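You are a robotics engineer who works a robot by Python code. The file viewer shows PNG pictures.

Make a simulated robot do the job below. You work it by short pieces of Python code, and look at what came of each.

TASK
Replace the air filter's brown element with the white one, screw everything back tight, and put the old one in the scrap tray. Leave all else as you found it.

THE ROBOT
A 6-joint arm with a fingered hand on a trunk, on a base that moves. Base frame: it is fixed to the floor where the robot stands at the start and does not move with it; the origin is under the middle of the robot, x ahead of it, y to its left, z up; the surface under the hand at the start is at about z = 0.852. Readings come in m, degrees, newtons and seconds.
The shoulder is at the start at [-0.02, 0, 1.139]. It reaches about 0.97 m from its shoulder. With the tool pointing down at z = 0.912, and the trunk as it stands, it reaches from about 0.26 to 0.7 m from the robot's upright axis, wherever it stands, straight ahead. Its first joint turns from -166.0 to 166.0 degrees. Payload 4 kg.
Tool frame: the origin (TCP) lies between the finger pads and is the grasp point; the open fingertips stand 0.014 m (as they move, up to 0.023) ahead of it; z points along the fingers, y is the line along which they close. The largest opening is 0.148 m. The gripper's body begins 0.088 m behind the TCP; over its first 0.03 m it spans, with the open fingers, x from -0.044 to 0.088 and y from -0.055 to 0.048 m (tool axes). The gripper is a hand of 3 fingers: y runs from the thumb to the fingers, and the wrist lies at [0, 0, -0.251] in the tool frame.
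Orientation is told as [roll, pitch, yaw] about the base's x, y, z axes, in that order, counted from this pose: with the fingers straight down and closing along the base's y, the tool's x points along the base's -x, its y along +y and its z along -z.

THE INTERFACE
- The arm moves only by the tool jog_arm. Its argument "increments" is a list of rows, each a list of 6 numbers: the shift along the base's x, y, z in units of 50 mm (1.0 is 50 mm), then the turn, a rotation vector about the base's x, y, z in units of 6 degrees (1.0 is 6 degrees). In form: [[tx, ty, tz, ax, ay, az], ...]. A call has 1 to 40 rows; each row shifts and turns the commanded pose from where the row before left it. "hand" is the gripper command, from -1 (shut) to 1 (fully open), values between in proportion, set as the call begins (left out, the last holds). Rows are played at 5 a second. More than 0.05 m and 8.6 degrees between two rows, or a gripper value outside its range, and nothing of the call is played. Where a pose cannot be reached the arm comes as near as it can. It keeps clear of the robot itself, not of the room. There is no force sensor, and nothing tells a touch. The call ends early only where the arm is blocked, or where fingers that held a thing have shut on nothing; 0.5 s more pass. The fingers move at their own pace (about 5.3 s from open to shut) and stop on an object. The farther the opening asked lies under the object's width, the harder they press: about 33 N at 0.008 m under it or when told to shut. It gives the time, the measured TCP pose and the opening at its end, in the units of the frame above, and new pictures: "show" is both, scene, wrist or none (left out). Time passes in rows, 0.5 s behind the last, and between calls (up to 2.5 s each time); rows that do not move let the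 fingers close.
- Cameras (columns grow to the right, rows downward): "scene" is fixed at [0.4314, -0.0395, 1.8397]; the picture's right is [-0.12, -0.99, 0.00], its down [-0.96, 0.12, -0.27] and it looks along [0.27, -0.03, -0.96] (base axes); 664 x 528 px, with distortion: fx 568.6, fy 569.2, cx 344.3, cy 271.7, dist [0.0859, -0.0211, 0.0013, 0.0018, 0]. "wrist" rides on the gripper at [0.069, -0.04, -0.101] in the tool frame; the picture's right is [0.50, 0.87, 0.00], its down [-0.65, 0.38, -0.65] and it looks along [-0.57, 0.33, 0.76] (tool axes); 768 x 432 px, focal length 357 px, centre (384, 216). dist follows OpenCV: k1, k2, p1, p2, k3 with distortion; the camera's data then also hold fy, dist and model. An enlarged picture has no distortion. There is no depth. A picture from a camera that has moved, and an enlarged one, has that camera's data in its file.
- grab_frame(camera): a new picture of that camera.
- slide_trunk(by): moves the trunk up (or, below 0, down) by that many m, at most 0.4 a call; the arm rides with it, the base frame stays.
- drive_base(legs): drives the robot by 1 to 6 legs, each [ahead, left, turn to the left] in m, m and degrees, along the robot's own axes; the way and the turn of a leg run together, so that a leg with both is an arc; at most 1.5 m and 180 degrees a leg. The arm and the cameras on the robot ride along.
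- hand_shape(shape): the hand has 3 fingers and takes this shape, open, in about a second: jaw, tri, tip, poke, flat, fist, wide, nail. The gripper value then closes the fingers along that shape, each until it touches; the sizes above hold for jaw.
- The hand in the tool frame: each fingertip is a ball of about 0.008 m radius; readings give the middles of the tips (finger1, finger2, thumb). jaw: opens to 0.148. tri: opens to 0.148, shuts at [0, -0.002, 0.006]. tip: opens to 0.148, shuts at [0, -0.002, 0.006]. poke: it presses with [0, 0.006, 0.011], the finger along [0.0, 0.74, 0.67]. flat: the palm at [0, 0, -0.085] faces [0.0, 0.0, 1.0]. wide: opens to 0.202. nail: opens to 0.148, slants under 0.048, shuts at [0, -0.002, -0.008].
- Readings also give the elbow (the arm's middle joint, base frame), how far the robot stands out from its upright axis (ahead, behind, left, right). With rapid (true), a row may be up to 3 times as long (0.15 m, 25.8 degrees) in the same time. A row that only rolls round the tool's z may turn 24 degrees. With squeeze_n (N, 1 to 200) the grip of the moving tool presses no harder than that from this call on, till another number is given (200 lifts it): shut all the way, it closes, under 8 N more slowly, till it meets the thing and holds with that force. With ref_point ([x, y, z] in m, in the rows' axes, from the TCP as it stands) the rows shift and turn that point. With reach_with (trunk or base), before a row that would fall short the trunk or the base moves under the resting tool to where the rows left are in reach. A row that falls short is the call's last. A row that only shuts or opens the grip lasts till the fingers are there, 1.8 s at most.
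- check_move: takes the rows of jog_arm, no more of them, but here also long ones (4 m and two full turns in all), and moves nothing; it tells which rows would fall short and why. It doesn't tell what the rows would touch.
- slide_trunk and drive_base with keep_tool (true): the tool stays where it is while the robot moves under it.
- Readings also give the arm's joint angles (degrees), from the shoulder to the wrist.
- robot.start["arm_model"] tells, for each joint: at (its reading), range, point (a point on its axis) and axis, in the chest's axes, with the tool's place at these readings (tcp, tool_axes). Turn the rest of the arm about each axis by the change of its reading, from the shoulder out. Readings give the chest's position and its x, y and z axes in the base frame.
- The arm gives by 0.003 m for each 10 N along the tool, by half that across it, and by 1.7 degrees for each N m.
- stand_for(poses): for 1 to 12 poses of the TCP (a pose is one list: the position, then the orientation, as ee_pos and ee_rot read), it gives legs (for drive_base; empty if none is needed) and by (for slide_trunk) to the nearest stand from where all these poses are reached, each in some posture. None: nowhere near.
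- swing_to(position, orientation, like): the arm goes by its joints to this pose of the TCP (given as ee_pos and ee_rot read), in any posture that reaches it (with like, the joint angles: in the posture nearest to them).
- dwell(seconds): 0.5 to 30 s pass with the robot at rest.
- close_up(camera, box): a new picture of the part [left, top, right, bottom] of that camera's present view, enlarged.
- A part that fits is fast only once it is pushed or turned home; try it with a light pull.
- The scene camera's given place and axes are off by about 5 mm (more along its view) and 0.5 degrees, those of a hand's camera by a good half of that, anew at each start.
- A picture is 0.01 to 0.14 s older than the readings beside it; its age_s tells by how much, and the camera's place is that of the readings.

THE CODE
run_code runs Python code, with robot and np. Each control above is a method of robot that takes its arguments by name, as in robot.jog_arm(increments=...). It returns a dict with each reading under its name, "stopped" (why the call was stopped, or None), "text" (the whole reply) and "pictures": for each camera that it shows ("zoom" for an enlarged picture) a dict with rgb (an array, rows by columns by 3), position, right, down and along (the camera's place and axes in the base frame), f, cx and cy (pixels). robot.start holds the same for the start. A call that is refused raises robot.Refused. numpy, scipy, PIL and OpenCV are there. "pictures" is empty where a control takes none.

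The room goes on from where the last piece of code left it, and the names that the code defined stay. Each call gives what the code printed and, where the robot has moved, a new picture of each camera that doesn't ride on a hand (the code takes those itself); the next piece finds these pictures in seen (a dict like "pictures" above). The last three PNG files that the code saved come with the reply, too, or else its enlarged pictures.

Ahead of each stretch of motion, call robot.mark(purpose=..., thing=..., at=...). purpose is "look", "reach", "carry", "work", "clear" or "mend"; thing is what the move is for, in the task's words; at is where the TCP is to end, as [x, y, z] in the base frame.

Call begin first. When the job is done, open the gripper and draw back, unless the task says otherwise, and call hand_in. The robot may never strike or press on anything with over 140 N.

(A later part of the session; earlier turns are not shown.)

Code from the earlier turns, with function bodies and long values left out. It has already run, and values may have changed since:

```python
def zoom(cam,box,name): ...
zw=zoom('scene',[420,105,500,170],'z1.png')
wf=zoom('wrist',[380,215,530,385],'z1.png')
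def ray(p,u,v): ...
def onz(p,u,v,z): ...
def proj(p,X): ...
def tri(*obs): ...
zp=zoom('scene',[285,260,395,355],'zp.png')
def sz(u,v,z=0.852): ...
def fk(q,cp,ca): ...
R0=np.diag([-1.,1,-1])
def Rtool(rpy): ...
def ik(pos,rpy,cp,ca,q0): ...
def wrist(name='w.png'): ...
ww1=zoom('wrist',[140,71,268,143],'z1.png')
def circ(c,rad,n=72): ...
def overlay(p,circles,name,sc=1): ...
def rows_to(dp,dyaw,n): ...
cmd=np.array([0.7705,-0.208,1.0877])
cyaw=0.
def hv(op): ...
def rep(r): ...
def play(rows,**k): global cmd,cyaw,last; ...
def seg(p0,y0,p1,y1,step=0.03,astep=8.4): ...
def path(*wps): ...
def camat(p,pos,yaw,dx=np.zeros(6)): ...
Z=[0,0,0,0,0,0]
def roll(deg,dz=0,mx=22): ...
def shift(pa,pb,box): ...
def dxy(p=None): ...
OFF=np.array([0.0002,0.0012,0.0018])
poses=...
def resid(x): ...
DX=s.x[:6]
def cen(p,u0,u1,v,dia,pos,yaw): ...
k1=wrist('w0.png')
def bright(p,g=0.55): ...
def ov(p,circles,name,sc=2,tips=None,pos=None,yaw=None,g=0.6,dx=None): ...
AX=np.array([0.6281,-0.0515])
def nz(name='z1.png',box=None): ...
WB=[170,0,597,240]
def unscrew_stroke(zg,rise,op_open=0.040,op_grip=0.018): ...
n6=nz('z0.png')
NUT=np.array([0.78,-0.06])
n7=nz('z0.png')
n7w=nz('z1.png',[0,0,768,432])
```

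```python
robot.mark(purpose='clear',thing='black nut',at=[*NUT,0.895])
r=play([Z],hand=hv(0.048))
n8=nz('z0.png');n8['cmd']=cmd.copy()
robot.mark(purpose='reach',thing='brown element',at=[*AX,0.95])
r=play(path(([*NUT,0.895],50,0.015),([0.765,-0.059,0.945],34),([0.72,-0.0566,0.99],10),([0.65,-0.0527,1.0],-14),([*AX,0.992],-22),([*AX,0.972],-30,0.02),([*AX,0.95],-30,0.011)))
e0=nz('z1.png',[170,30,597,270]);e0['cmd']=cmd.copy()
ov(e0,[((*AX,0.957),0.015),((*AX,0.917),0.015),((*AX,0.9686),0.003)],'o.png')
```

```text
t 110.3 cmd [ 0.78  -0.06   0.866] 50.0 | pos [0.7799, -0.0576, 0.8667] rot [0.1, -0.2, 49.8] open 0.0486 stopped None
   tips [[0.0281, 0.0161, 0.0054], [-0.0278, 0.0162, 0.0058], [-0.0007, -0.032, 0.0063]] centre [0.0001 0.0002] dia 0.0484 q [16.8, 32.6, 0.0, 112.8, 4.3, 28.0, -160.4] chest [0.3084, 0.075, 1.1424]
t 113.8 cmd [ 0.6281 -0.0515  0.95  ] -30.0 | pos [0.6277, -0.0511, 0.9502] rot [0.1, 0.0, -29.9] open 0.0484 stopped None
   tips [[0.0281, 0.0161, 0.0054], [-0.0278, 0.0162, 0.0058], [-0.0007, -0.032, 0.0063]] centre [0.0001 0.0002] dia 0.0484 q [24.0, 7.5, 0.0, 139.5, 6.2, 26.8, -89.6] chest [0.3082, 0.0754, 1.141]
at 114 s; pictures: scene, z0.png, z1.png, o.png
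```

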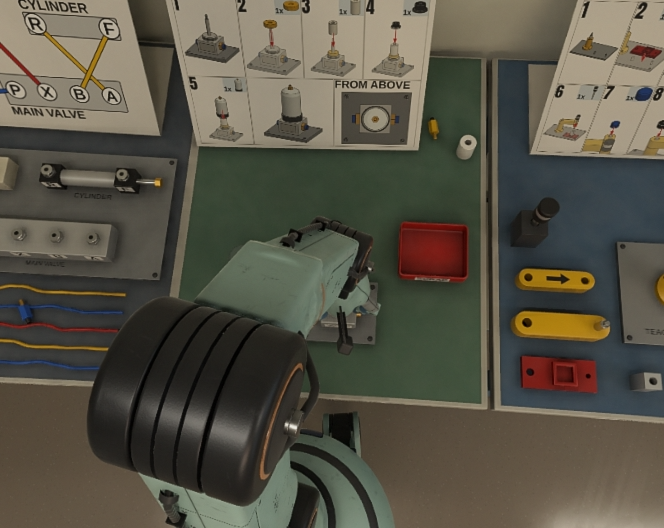

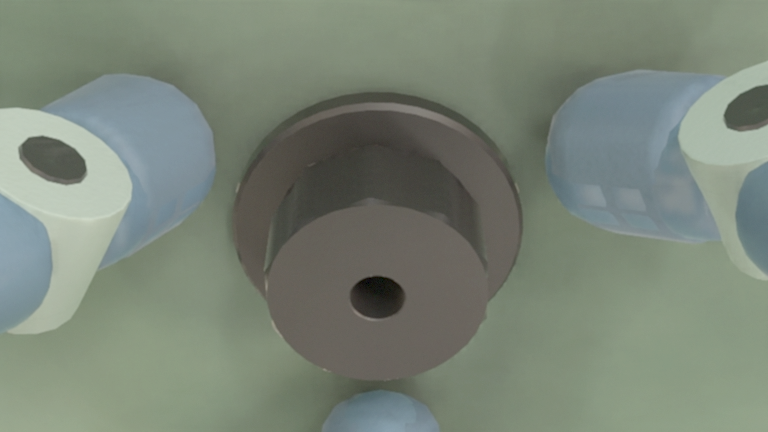

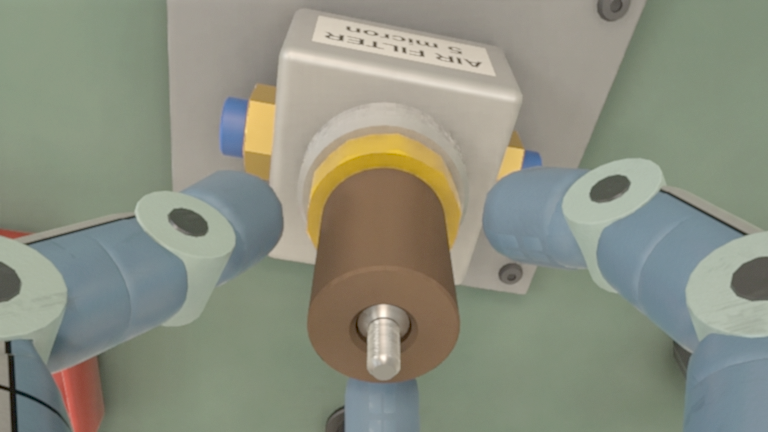

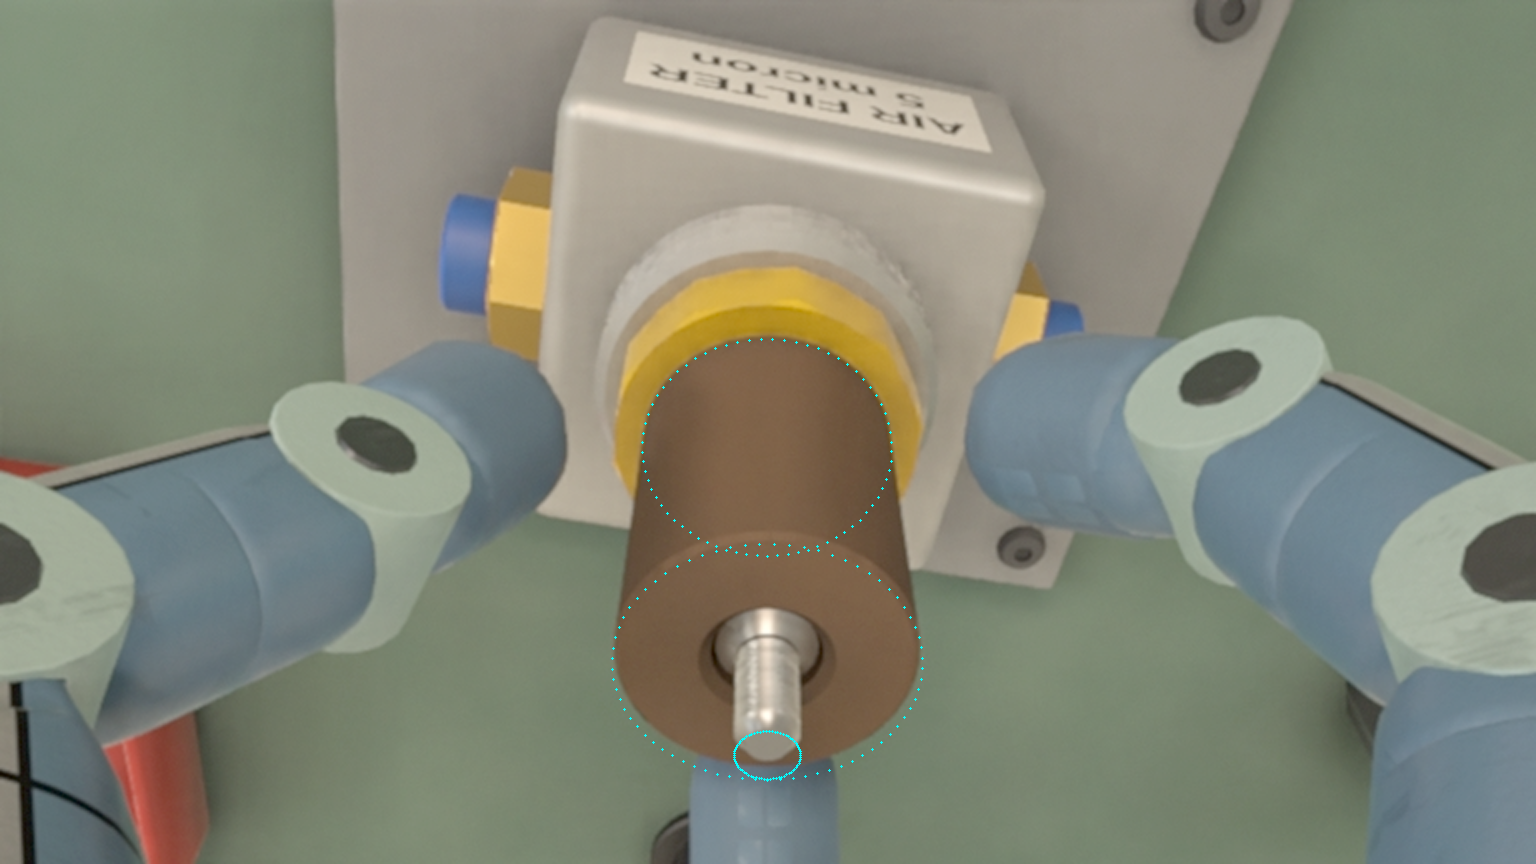

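```python
r=play([Z],hand=hv(0.024))
EB=[213,50,555,242]
e1=nz('z0.png',EB)
TRAY=np.array([0.715,-0.232])
robot.mark(purpose='carry',thing='brown element',at=[*TRAY,0.884])
r=play(path(([*AX,0.956],-30,0.003),([*AX,0.996],-30,0.008),([*AX,1.016],-30,0.01)))
e2=nz('z1.png',EB);e2w=nz('z1.png',WB);e2w['cmd']=cmd.copy()
zt=zoom('scene',[385,205,485,295],'z2.png')
```

```text
t 115.1 cmd [ 0.6281 -0.0515  0.95  ] -30.0 | pos [0.6276, -0.0511, 0.9504] rot [0.1, 0.0, -29.8] open 0.0289 stopped None
   tips [[0.0174, 0.0106, 0.0046], [-0.0172, 0.0103, 0.0048], [0.0002, -0.0186, 0.0054]] centre [0.0002 0.0011] dia 0.0234 q [24.0, 7.5, 0.0, 139.5, 6.2, 26.8, -89.6] chest [0.308, 0.0755, 1.141]
t 117.8 cmd [ 0.6281 -0.0515  1.016 ] -30.0 | pos [0.6279, -0.0506, 1.0172] rot [0.1, -0.1, -29.8] open 0.0283 stopped None
   tips [[0.0176, 0.0099, 0.0044], [-0.0172, 0.0103, 0.0048], [0.0002, -0.0186, 0.0054]] centre [0.0001 0.001 ] dia 0.0233 q [24.6, -2.1, 0.0, 136.0, 4.5, 39.8, -88.1] chest [0.3079, 0.0755, 1.141]
at 118 s; pictures: scene, z0.png, z1.png, z2.png
```

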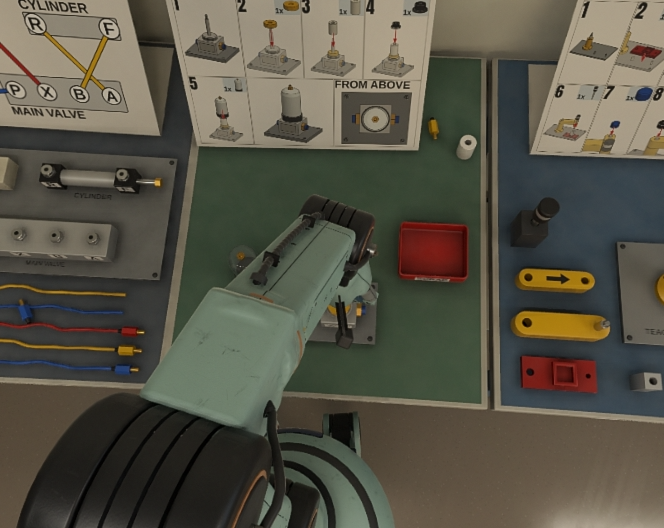

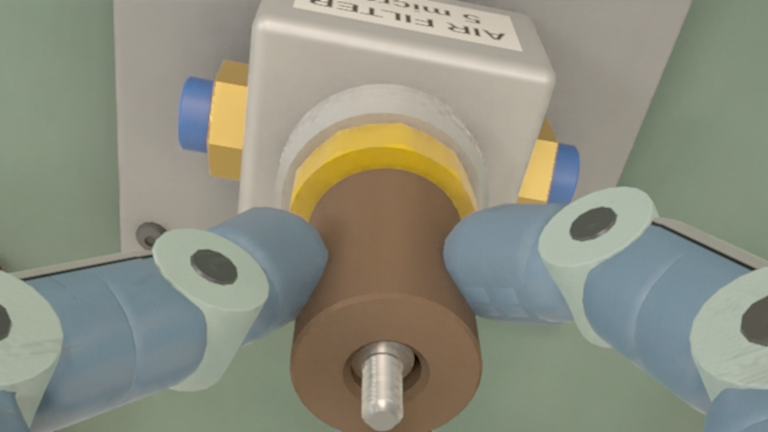

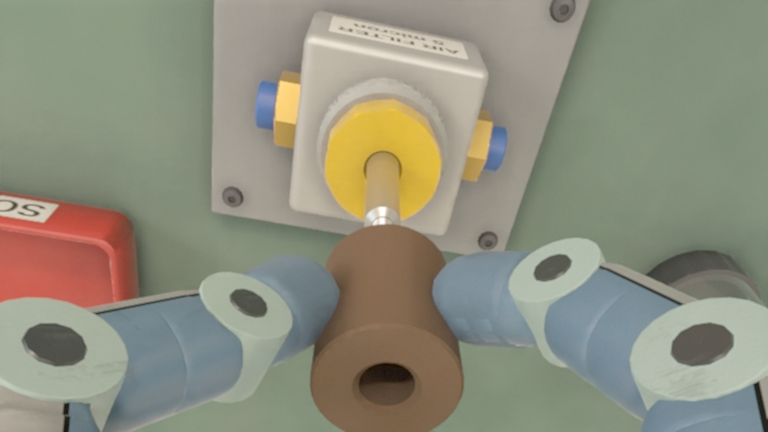

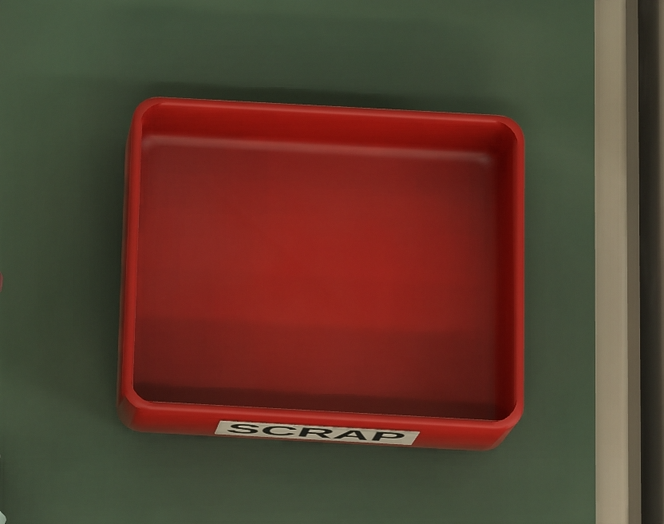

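```python
def toolray(p,u,v):
    q=camat(p,[0,0,0],0,DX);o,d=ray(q,u,v);return R0.T@o,R0.T@d
def knuckle(p,u,v):
    o,d=toolray(p,u,v);X=o+d*(0.0095-o[0])/d[0];return -X[1],X[2]
print('thumb joints r,z open48',knuckle(e0,188,222),'grip',knuckle(e1,214,267),'mid',knuckle(k1,161,186),knuckle(n7w,200,191))
qe=camat(e2w,e2w['cmd'],-30,DX);qs=camat(wf,poses['s'][0],0,DX)
print('rim near-left',tri((qe,119,248),(qs,144,150)),tri((zt,130,398),(wf,144,150)))
for uv in ((140,100),(519,118),(518,424),(128,401)): print(onz(zt,*uv,0.885))
print('scene offset',onz(zp,512,147,0.862),[0.6633,-0.1149])
qw=camat(ww1,[0.7705,-0.208,1.0877]-OFF,0,DX);print('white',onz(qw,342,270,0.8872),onz(zw,401,299,0.892))
```

```text
thumb joints r,z open48 (np.float64(0.04102435761986853), np.float64(-0.012795178213934208)) grip (np.float64(0.03077549777282114), np.float64(-0.012878471154518678)) mid (np.float64(0.05880600858740895), np.float64(-0.04072525081973047)) (np.float64(0.05201791045542674), np.float64(-0.037929317232926155))
rim near-left (array([ 0.6799, -0.1638,  0.8723]), [0.0008, 0.0008]) (array([ 0.6784, -0.1664,  0.8828]), [0.0022, 0.0022])
[ 0.7725 -0.185   0.885 ]
[ 0.7524 -0.2991  0.885 ]
[ 0.6571 -0.2813  0.885 ]
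[ 0.6784 -0.1671  0.885 ]
scene offset [ 0.6673 -0.1192  0.862 ] [0.6633, -0.1149]
white [ 0.9044 -0.3234  0.8872] [ 0.9084 -0.3277  0.892 ]
at 118 s; pictures: none, as the robot has not moved
```

```python
TRAY=np.array([0.714,-0.229])
robot.mark(purpose='carry',thing='brown element',at=[*TRAY,0.883])
def mid(a_,b_,k,z): return [*(np.array(a_)*(1-k)+np.array(b_)*k),z]
r=play(path((mid(AX,TRAY,.12,1.018),-30,0.012),(mid(AX,TRAY,.6,1.0),-30),(mid(AX,TRAY,.92,0.955),-30),([*TRAY,0.92],-30),([*TRAY,0.892],-30,0.014),([*TRAY,0.883],-30,0.003))+[Z,Z])
e3=nz('z0.png',EB);e3w=nz('z1.png',[0,0,768,432])
print(shift(e2,e3,(320,280,450,425)))
```

```text
t 121.9 cmd [ 0.714 -0.229  0.883] -30.0 | pos [0.7153, -0.227, 0.8852] rot [0.0, -0.1, -29.8] open 0.0282 stopped None
   tips [[0.0176, 0.0099, 0.0044], [-0.0172, 0.0103, 0.0048], [0.0005, -0.0202, 0.0047]] centre [ 0.0001 -0.0001] dia 0.0243 q [39.0, 33.4, 0.0, 108.7, 8.0, 32.7, -105.7] chest [0.3079, 0.0756, 1.1411]
(-1.88, -0.52, 0.959)
at 122 s; pictures: scene, z0.png, z1.png
```

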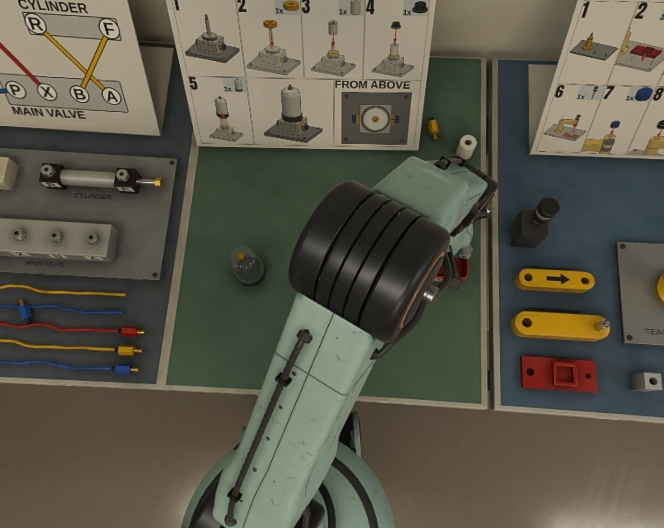

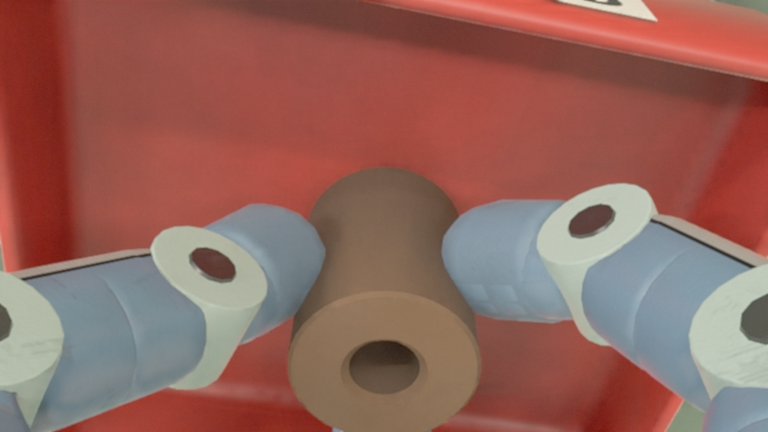

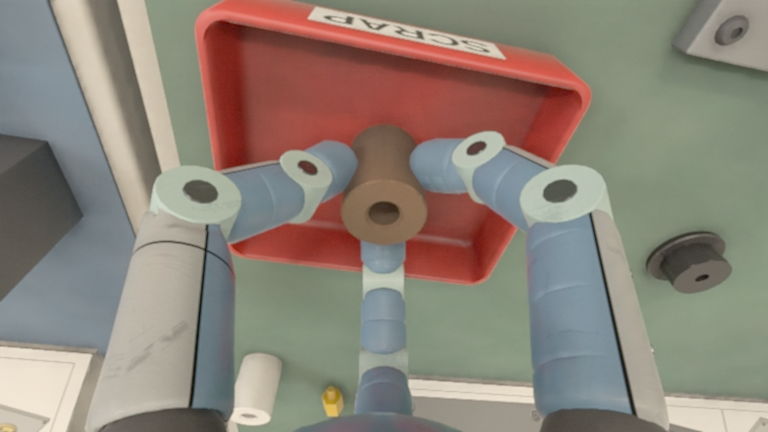

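```python
robot.mark(purpose='clear',thing='brown element',at=[*TRAY,0.92])
r=play([Z],hand=hv(0.052))
WH=np.array([0.9044,-0.3234])
robot.mark(purpose='reach',thing='white element',at=[*WH,0.880])
rows=path(([*TRAY,0.918],-30,0.018),(mid(TRAY,WH,.1,0.935),-30),(mid(TRAY,WH,.9,0.932),-30),([*WH,0.915],-30,0.015))
print(robot.check_move(increments=rows+[[0,0,-0.7,0,0,0]])['text'])
r=play(rows)
f0=nz('z0.png',EB);f0w=nz('z1.png',[0,0,768,432])
ov(f0,[((*WH,0.8872),0.015),((*WH,0.8472),0.015)],'o.png',g=1)
```

```text
t 123.2 cmd [ 0.714 -0.229  0.883] -30.0 | pos [0.7144, -0.2275, 0.8845] rot [0.1, -0.1, -29.8] open 0.0531 stopped None
   tips [[0.0296, 0.0177, 0.0065], [-0.0284, 0.0179, 0.006], [0.0001, -0.0341, 0.0046]] centre [ 0.0005 -0.    ] dia 0.0521 q [39.0, 33.5, 0.0, 108.7, 8.1, 32.6, -105.8] chest [0.3079, 0.0755, 1.141]
every row is in reach
fingertips at the last pose, as now bent (base frame): [[0.888, -0.293, 0.876], [0.939, -0.322, 0.876], [0.888, -0.352, 0.877]]
t 125.8 cmd [ 0.9044 -0.3234  0.915 ] -30.0 | pos [0.9046, -0.3207, 0.9158] rot [0.0, 0.1, -29.8] open 0.0535 stopped None
   tips [[0.0296, 0.0177, 0.0065], [-0.0302, 0.0171, 0.0066], [0.0001, -0.0341, 0.0046]] centre [-0.0001  0.0003] dia 0.0529 q [35.2, 59.8, 0.0, 46.4, 4.3, 68.3, -96.8] chest [0.3082, 0.0753, 1.141]
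at 126 s; pictures: scene, z0.png, z1.png, o.png
```

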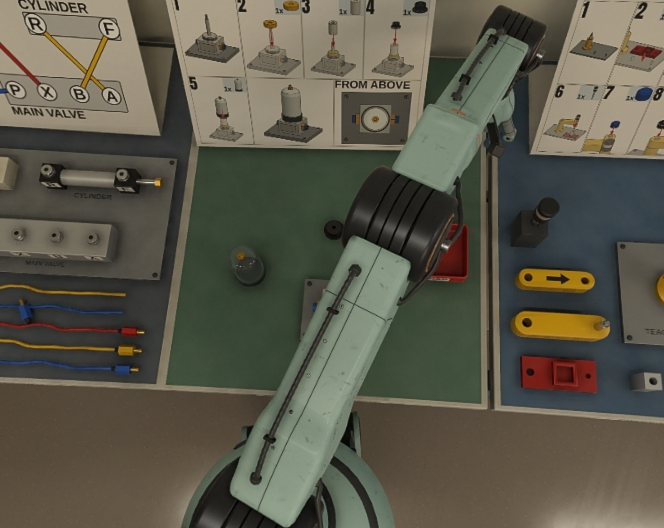

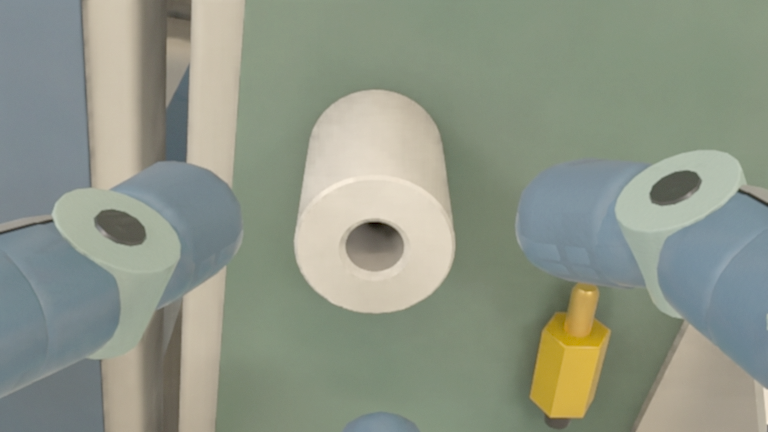

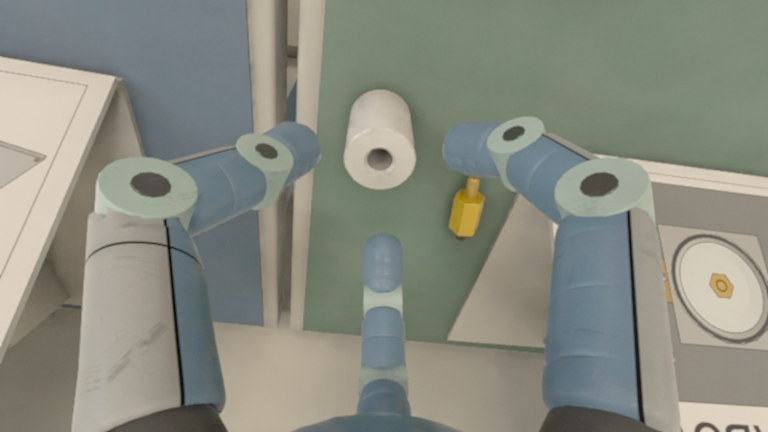

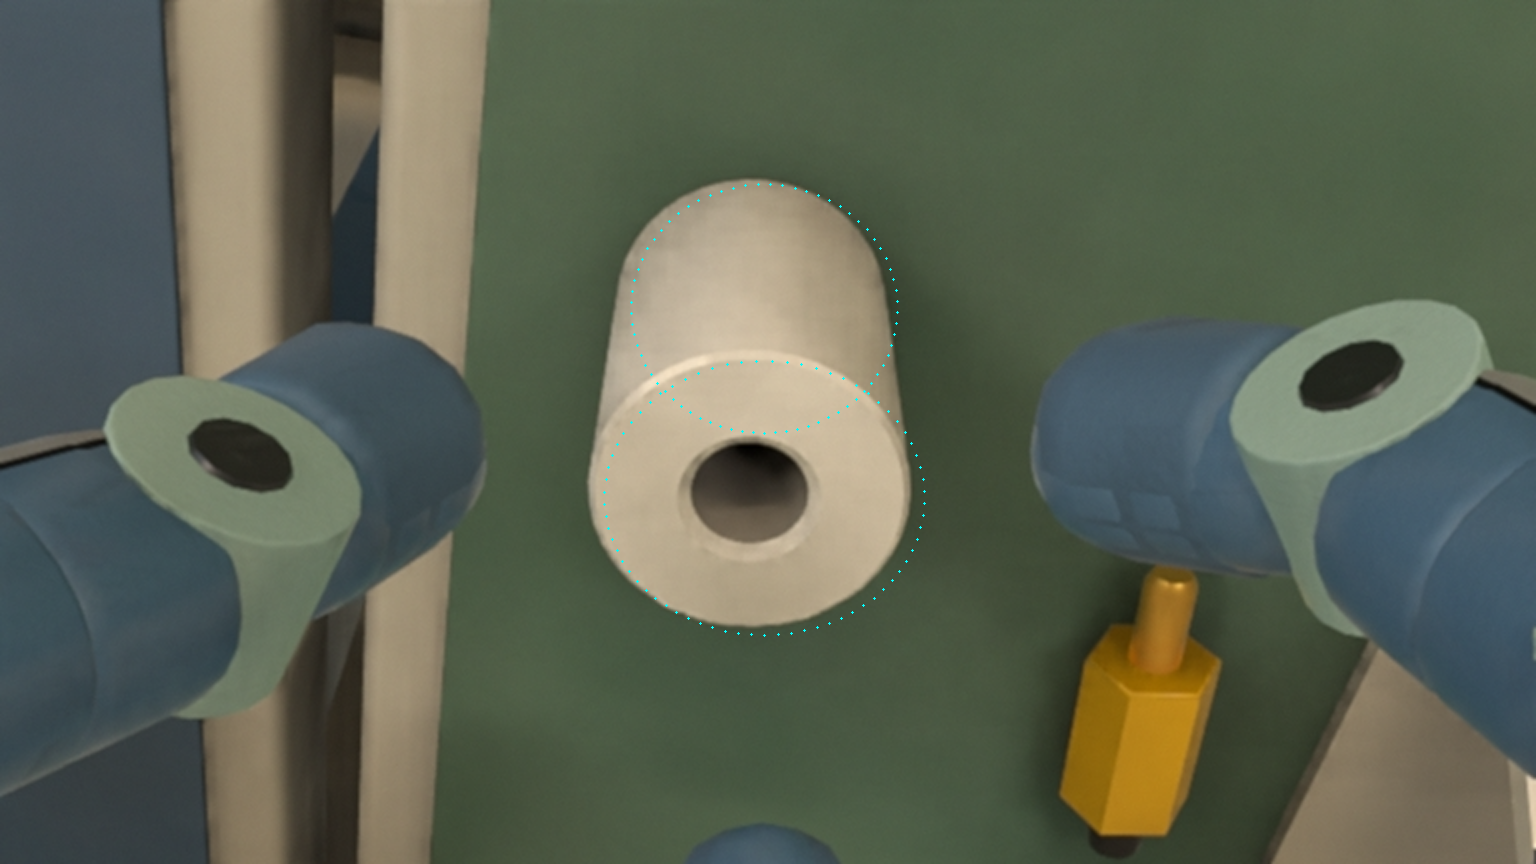

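```python
WH=np.array([0.9037,-0.3248])
r=play(path(([*WH,0.880],-30,0.012)))
f1=nz('z0.png',EB)
r=play([Z],hand=hv(0.024))
f2=nz('z1.png',EB)
```

```text
t 126.8 cmd [ 0.9037 -0.3248  0.88  ] -30.0 | pos [0.9036, -0.3227, 0.8818] rot [0.1, 0.0, -29.8] open 0.0535 stopped None
   tips [[0.0296, 0.0177, 0.0065], [-0.0302, 0.0171, 0.0066], [0.0001, -0.0341, 0.0046]] centre [-0.0001  0.0003] dia 0.0529 q [35.3, 62.5, 0.0, 46.9, 4.4, 65.0, -97.1] chest [0.308, 0.0754, 1.141]
t 127.9 cmd [ 0.9037 -0.3248  0.88  ] -30.0 | pos [0.9035, -0.3227, 0.882] rot [0.1, 0.0, -29.8] open 0.0298 stopped None
   tips [[0.0162, 0.0087, 0.0037], [-0.0178, 0.0099, 0.0038], [-0.0003, -0.0198, 0.004]] centre [-0.0011 -0.0003] dia 0.0231 q [35.3, 62.4, 0.0, 47.0, 4.4, 65.0, -97.1] chest [0.308, 0.0755, 1.141]
at 128 s; pictures: scene, z0.png, z1.png
```

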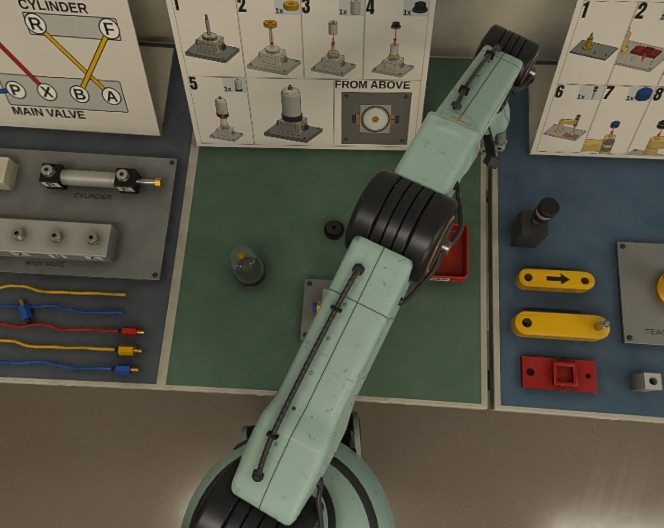

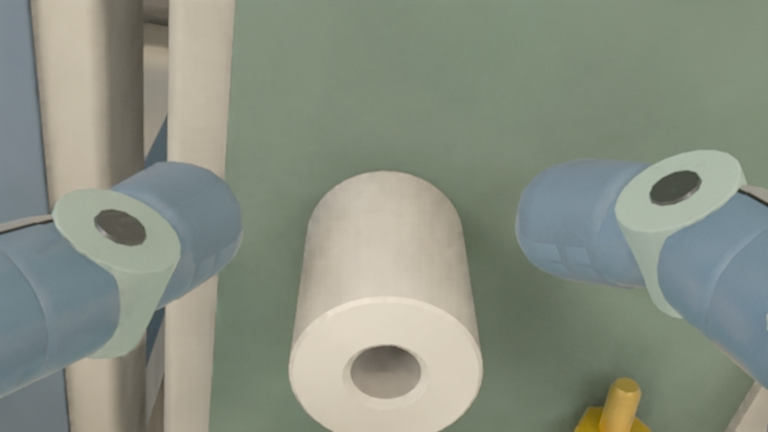

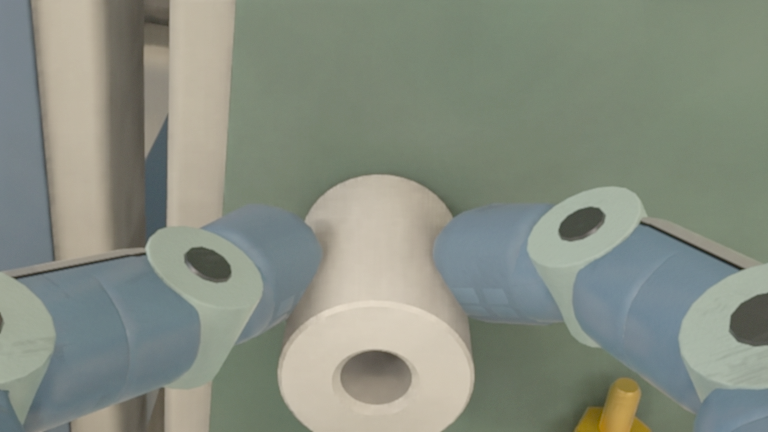

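```python
T=AX+[-0.001,0.0012]
robot.mark(purpose='carry',thing='white element',at=[*T,0.95])
r=play(path(([*WH,0.90],-30,0.01),(mid(WH,T,.08,0.945),-30),(mid(WH,T,.4,1.0),-30),(mid(WH,T,.9,1.022),-30),([*T,1.018],-30,0.014),([*T,1.008],-30,0.005))+[Z])
f3=nz('z0.png',EB);f3w=nz('z1.png',[160,10,608,262]);f3z=zoom('wrist',[304,70,464,160],'z2.png')
ov(f3w,[((*AX,cmd[2]+0.007),0.015),((*AX,cmd[2]-0.033),0.015),((*AX,0.917),0.018),((*AX,0.917),0.005)],'o.png',g=1)
```

```text
t 132.9 cmd [ 0.6271 -0.0503  1.008 ] -30.0 | pos [0.6278, -0.0503, 1.0083] rot [0.1, 0.0, -29.8] open 0.0299 stopped None
   tips [[0.0162, 0.0087, 0.0037], [-0.0178, 0.0099, 0.0038], [-0.0003, -0.0198, 0.004]] centre [-0.0011 -0.0003] dia 0.0231 q [24.4, -1.2, 0.0, 136.8, 4.6, 38.1, -88.1] chest [0.308, 0.0754, 1.141]
at 133 s; pictures: scene, z1.png, z2.png, o.png
```

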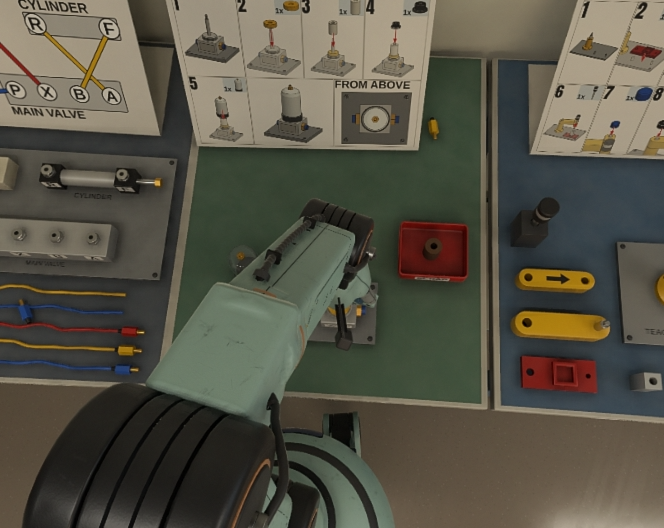

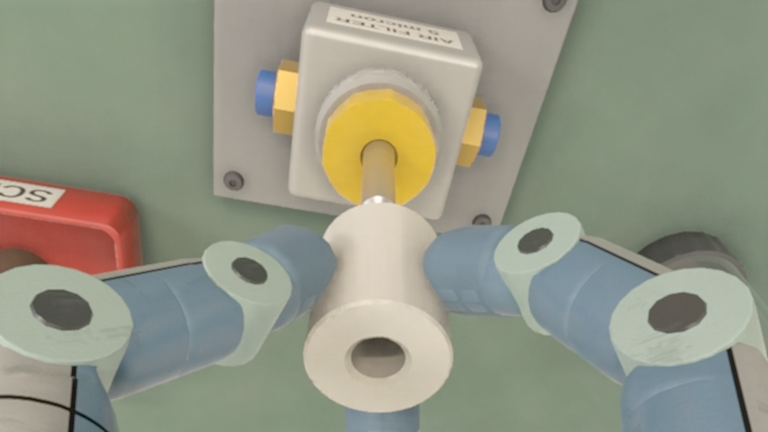

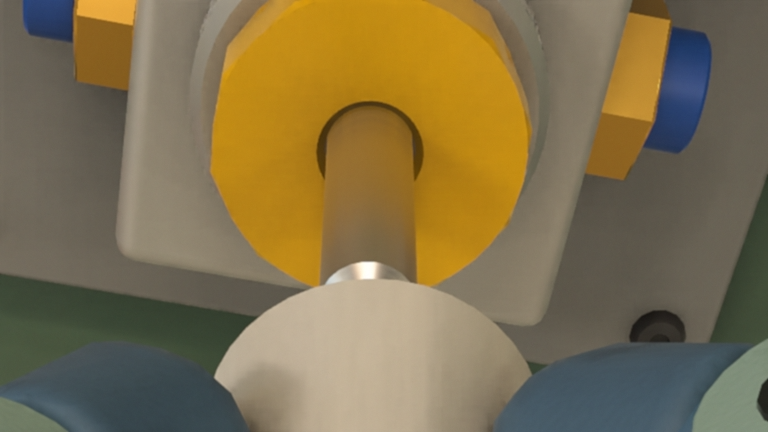

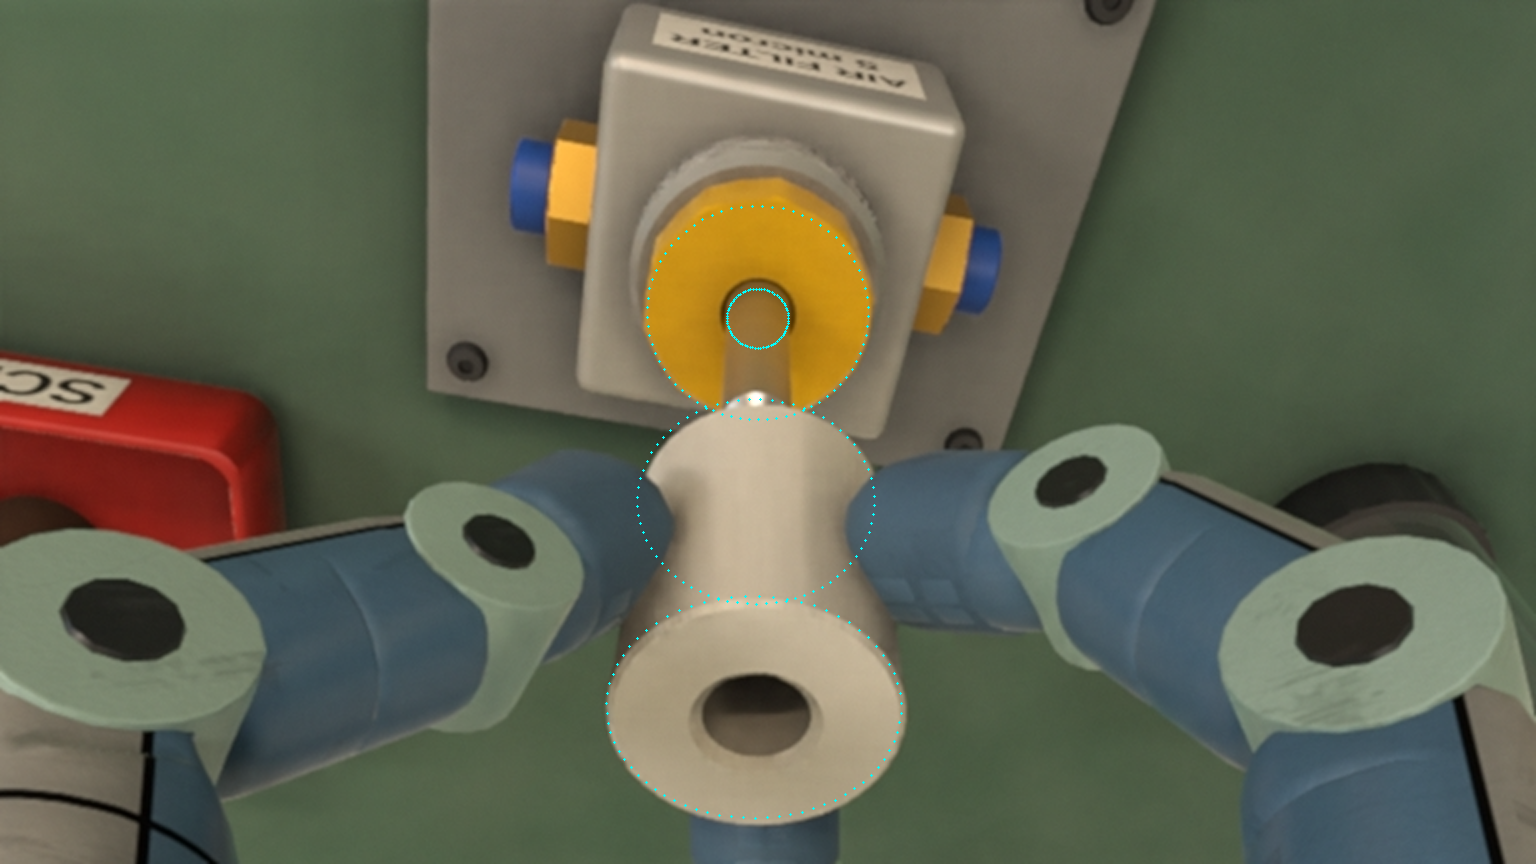

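```python
T=T+[-0.0008,-0.0003]
r=play(path(([*T,1.004],-30),([*T,0.982],-30,0.0045)))
if r['ee_pos'][2]-cmd[2]<0.003 and not r['stopped']:
    r=play(path(([*T,0.955],-30,0.007),([*T,0.9485],-30,0.003))+[Z])
f4=nz('z0.png',[170,30,597,270]);f4z=zoom('wrist',[304,165,464,255],'z2.png')
```

```text
t 134.6 cmd [ 0.6263 -0.0506  0.982 ] -30.0 | pos [0.6277, -0.048, 0.9833] rot [0.1, -0.1, -29.8] open 0.0294 stopped None
   tips [[0.0162, 0.0087, 0.0037], [-0.0178, 0.0099, 0.0038], [-0.0003, -0.0198, 0.004]] centre [-0.0011 -0.0003] dia 0.0231 q [24.2, 2.2, 0.0, 138.4, 5.1, 33.2, -88.6] chest [0.308, 0.0754, 1.141]
t 136.2 cmd [ 0.6263 -0.0506  0.9485] -30.0 | pos [0.6277, -0.0506, 0.9496] rot [0.1, 0.0, -29.9] open 0.0295 stopped None
   tips [[0.0162, 0.0087, 0.0037], [-0.0181, 0.0102, 0.005], [-0.0003, -0.0198, 0.004]] centre [-0.0014 -0.0002] dia 0.0233 q [24.0, 7.6, 0.0, 139.8, 6.3, 26.4, -89.6] chest [0.3082, 0.0754, 1.141]
at 136 s; pictures: scene, z0.png, z2.png
```

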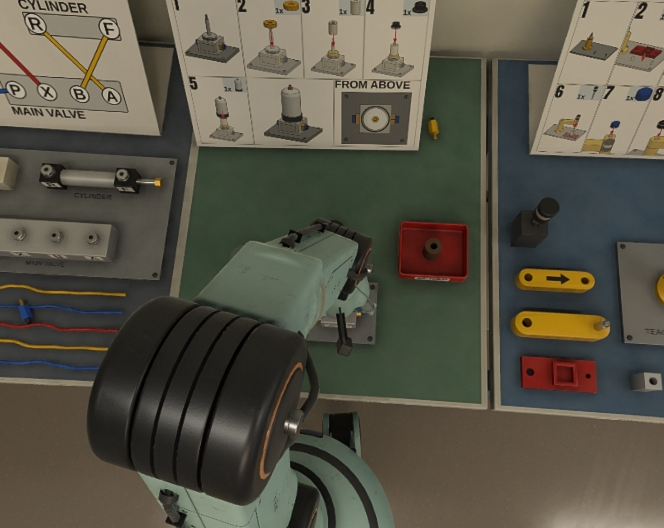

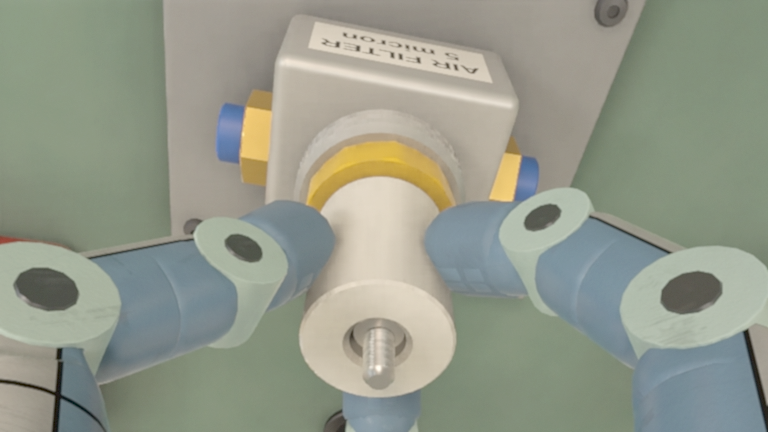

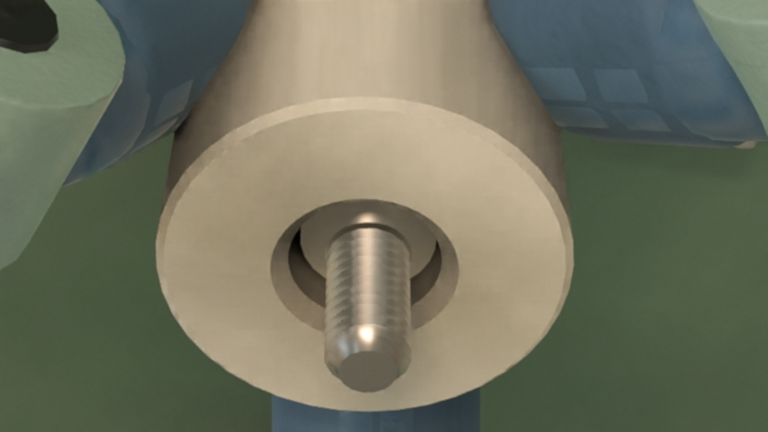

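```python
robot.mark(purpose='work',thing='white element (press home)',at=[*T,0.946])
r=play([[0,0,-0.05,0,0,0],Z,Z])
f5z=zoom('wrist',[304,165,464,255],'z1.png')
robot.mark(purpose='clear',thing='white element',at=[*AX,0.99])
r=play([[0,0,0.04,0,0,0]]+[Z]*3,hand=hv(0.048))
f6=nz('z0.png',[170,30,597,270]);f6z=zoom('wrist',[304,165,464,255],'z2.png');f6['cmd']=cmd.copy()
```

```text
t 136.9 cmd [ 0.6263 -0.0506  0.946 ] -30.0 | pos [0.6287, -0.0488, 0.9481] rot [0.1, -0.1, -29.8] open 0.0295 stopped None
   tips [[0.0162, 0.0087, 0.0037], [-0.0181, 0.0102, 0.005], [-0.0003, -0.0198, 0.004]] centre [-0.0014 -0.0002] dia 0.0233 q [24.0, 7.8, 0.0, 139.9, 6.4, 26.0, -89.8] chest [0.3082, 0.0755, 1.141]
t 137.9 cmd [ 0.6263 -0.0506  0.948 ] -30.0 | pos [0.6256, -0.0484, 0.9494] rot [0.1, 0.0, -29.8] open 0.0476 stopped None
   tips [[0.0261, 0.0153, 0.0061], [-0.0283, 0.0162, 0.0065], [-0.0003, -0.0312, 0.0058]] centre [-0.0014  0.0001] dia 0.0467 q [24.0, 7.5, 0.0, 140.0, 6.3, 26.3, -89.7] chest [0.308, 0.0755, 1.141]
at 138 s; pictures: scene, z1.png, z0.png, z2.png
```

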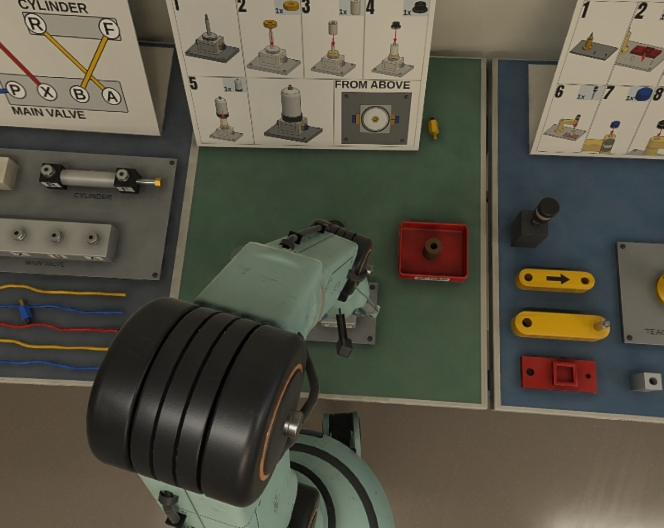

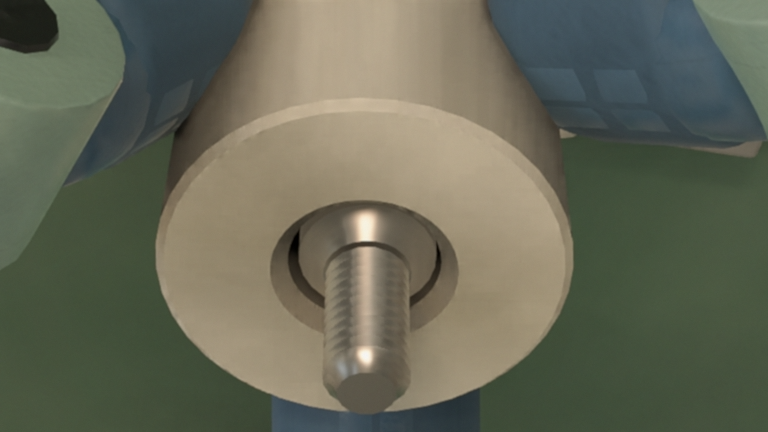

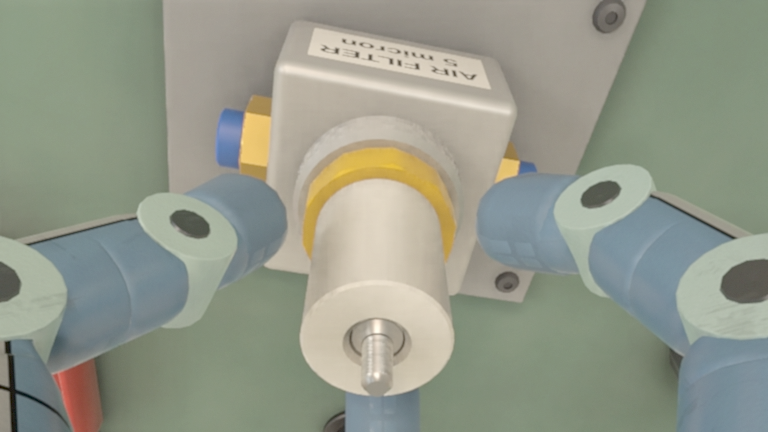

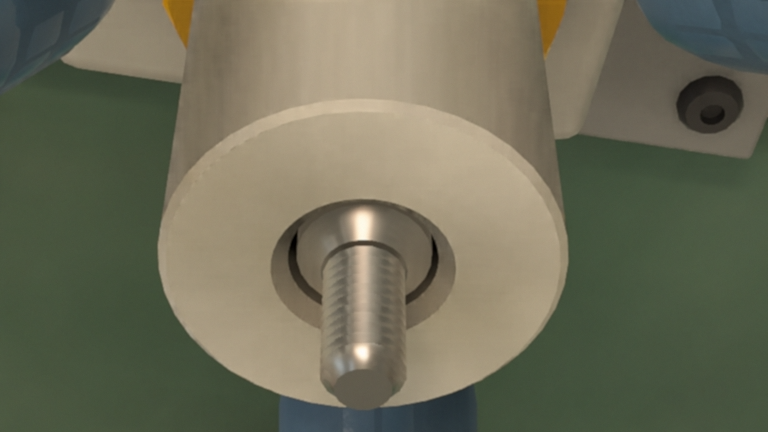

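```python
q=camat(n8,n8['cmd'],50,DX);nc=onz(q,378,297,0.8627);print(nc)
NUT=nc[:2]
robot.mark(purpose='reach',thing='black nut',at=[*NUT,0.8675])
r=play(path(([*T,0.992],-22,0.016),([0.65,-0.0527,1.002],-10),([0.72,-0.0566,0.985],14),([0.765,-0.059,0.94],36),([*NUT,0.895],50),([*NUT,0.8675],50,0.01)))
m0=nz('z0.png')
ov(m0,[((*NUT,0.8627),0.0135),((*NUT,0.8507),0.019),((*NUT,0.8627),0.0033)],'o.png')
```

```text
[ 0.7805 -0.0598  0.8627]
t 141.5 cmd [ 0.7805 -0.0598  0.8675] 50.0 | pos [0.7815, -0.0604, 0.8685] rot [0.1, -0.2, 50.1] open 0.0476 stopped None
   tips [[0.0275, 0.0159, 0.0063], [-0.0283, 0.0162, 0.0065], [-0.0004, -0.0318, 0.0064]] centre [-0.0005  0.0003] dia 0.0481 q [17.0, 32.5, 0.0, 112.7, 4.6, 28.3, -160.9] chest [0.308, 0.0754, 1.141]
at 142 s; pictures: scene, z0.png, o.png
```

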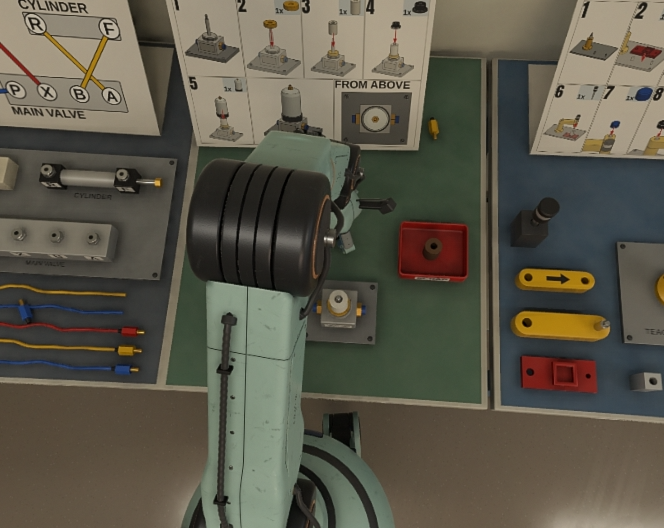

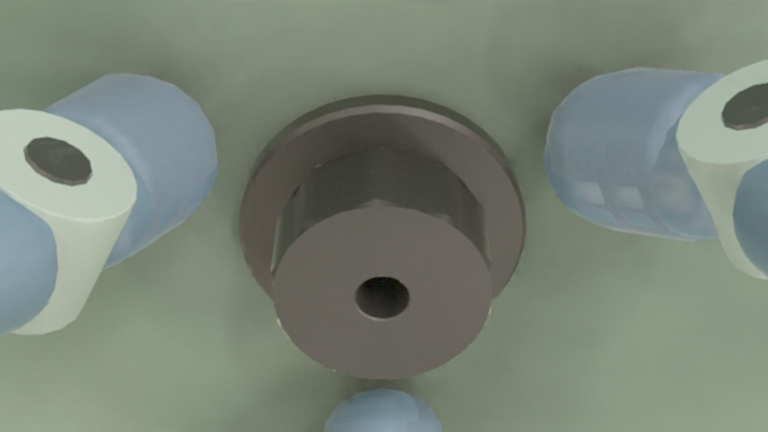

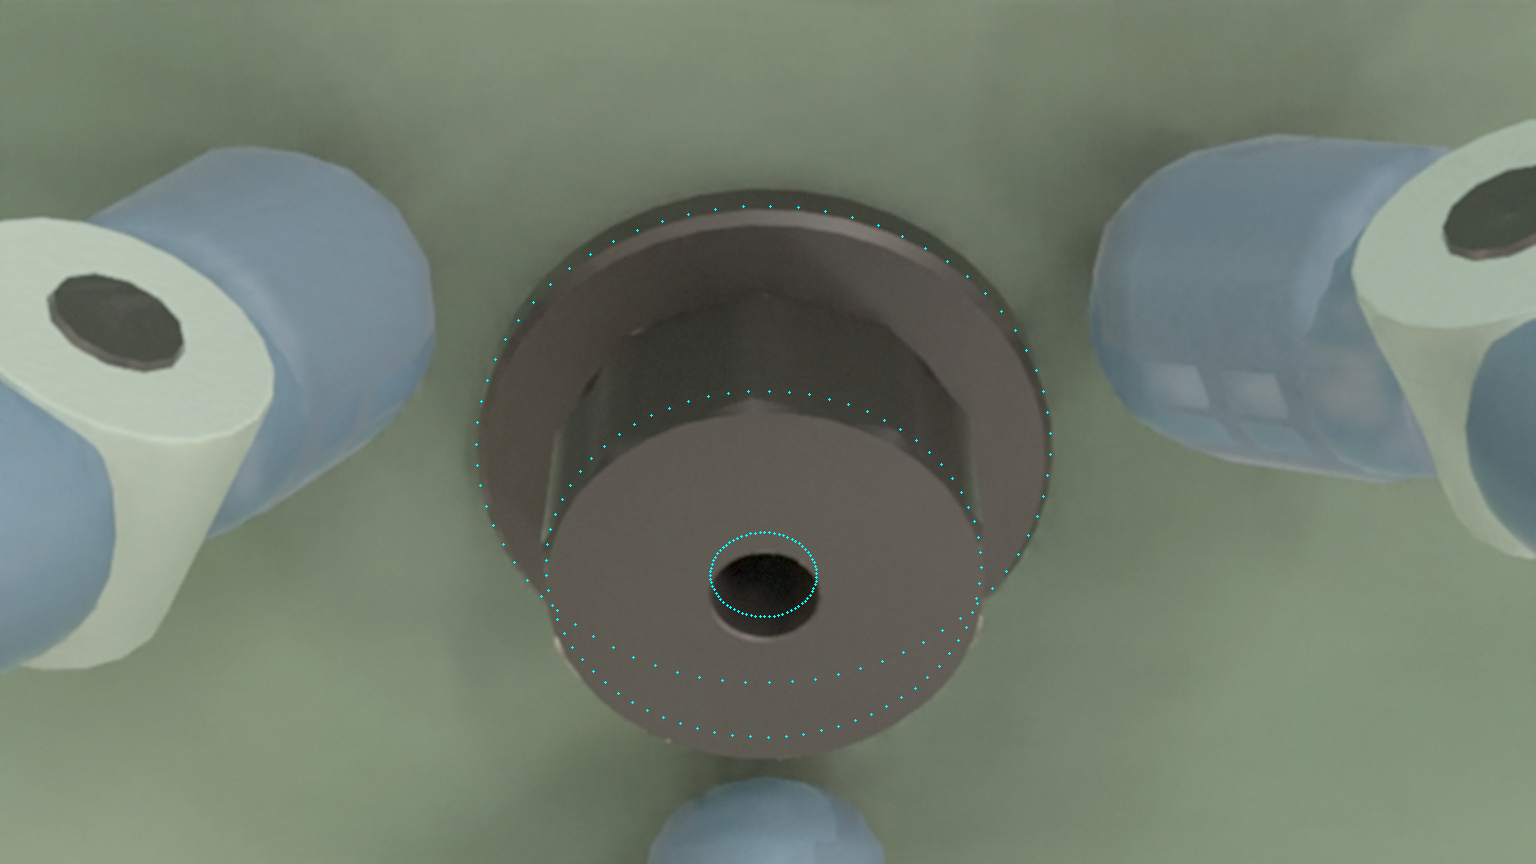

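```python
NUT=NUT+[0,0.0013]
r=play(dxy(NUT)+[Z]*5,hand=hv(0.018))
m1=nz('z0.png')
robot.mark(purpose='carry',thing='black nut',at=[*AX,0.98])
if 0.02<r['opening']<0.033:
    r=play(path(([*NUT,0.895],50,0.014),([0.765,-0.059,0.945],50),([0.72,-0.0566,0.99],50),([0.65,-0.0527,1.006],50),([*AX,1.002],50,0.012),([*AX,0.993],50,0.005))+[Z])
m2=nz('z1.png');m2w=nz('z2.png',WB)
```

```text
t 143.2 cmd [ 0.7805 -0.0585  0.8675] 50.0 | pos [0.7811, -0.0579, 0.8708] rot [0.2, -0.2, 50.1] open 0.0234 stopped None
   tips [[0.0183, 0.0099, 0.0052], [-0.0178, 0.0101, 0.0061], [0.0001, -0.0187, 0.0059]] centre [0.0002 0.0013] dia 0.0241 q [16.7, 32.4, 0.0, 112.7, 4.5, 28.5, -160.6] chest [0.3078, 0.0756, 1.141]
t 146.4 cmd [ 0.6281 -0.0515  0.993 ] 50.0 | pos [0.6283, -0.0495, 0.9945] rot [0.1, -0.2, 50.1] open 0.0226 stopped None
   tips [[0.0186, 0.0113, 0.0064], [-0.0178, 0.0101, 0.0061], [0.0004, -0.017, 0.0047]] centre [0.0007 0.0028] dia 0.0237 q [24.6, 1.1, 0.0, 137.5, 5.2, 35.3, -168.6] chest [0.308, 0.0755, 1.141]
at 146 s; pictures: scene, z0.png, z1.png, z2.png
```

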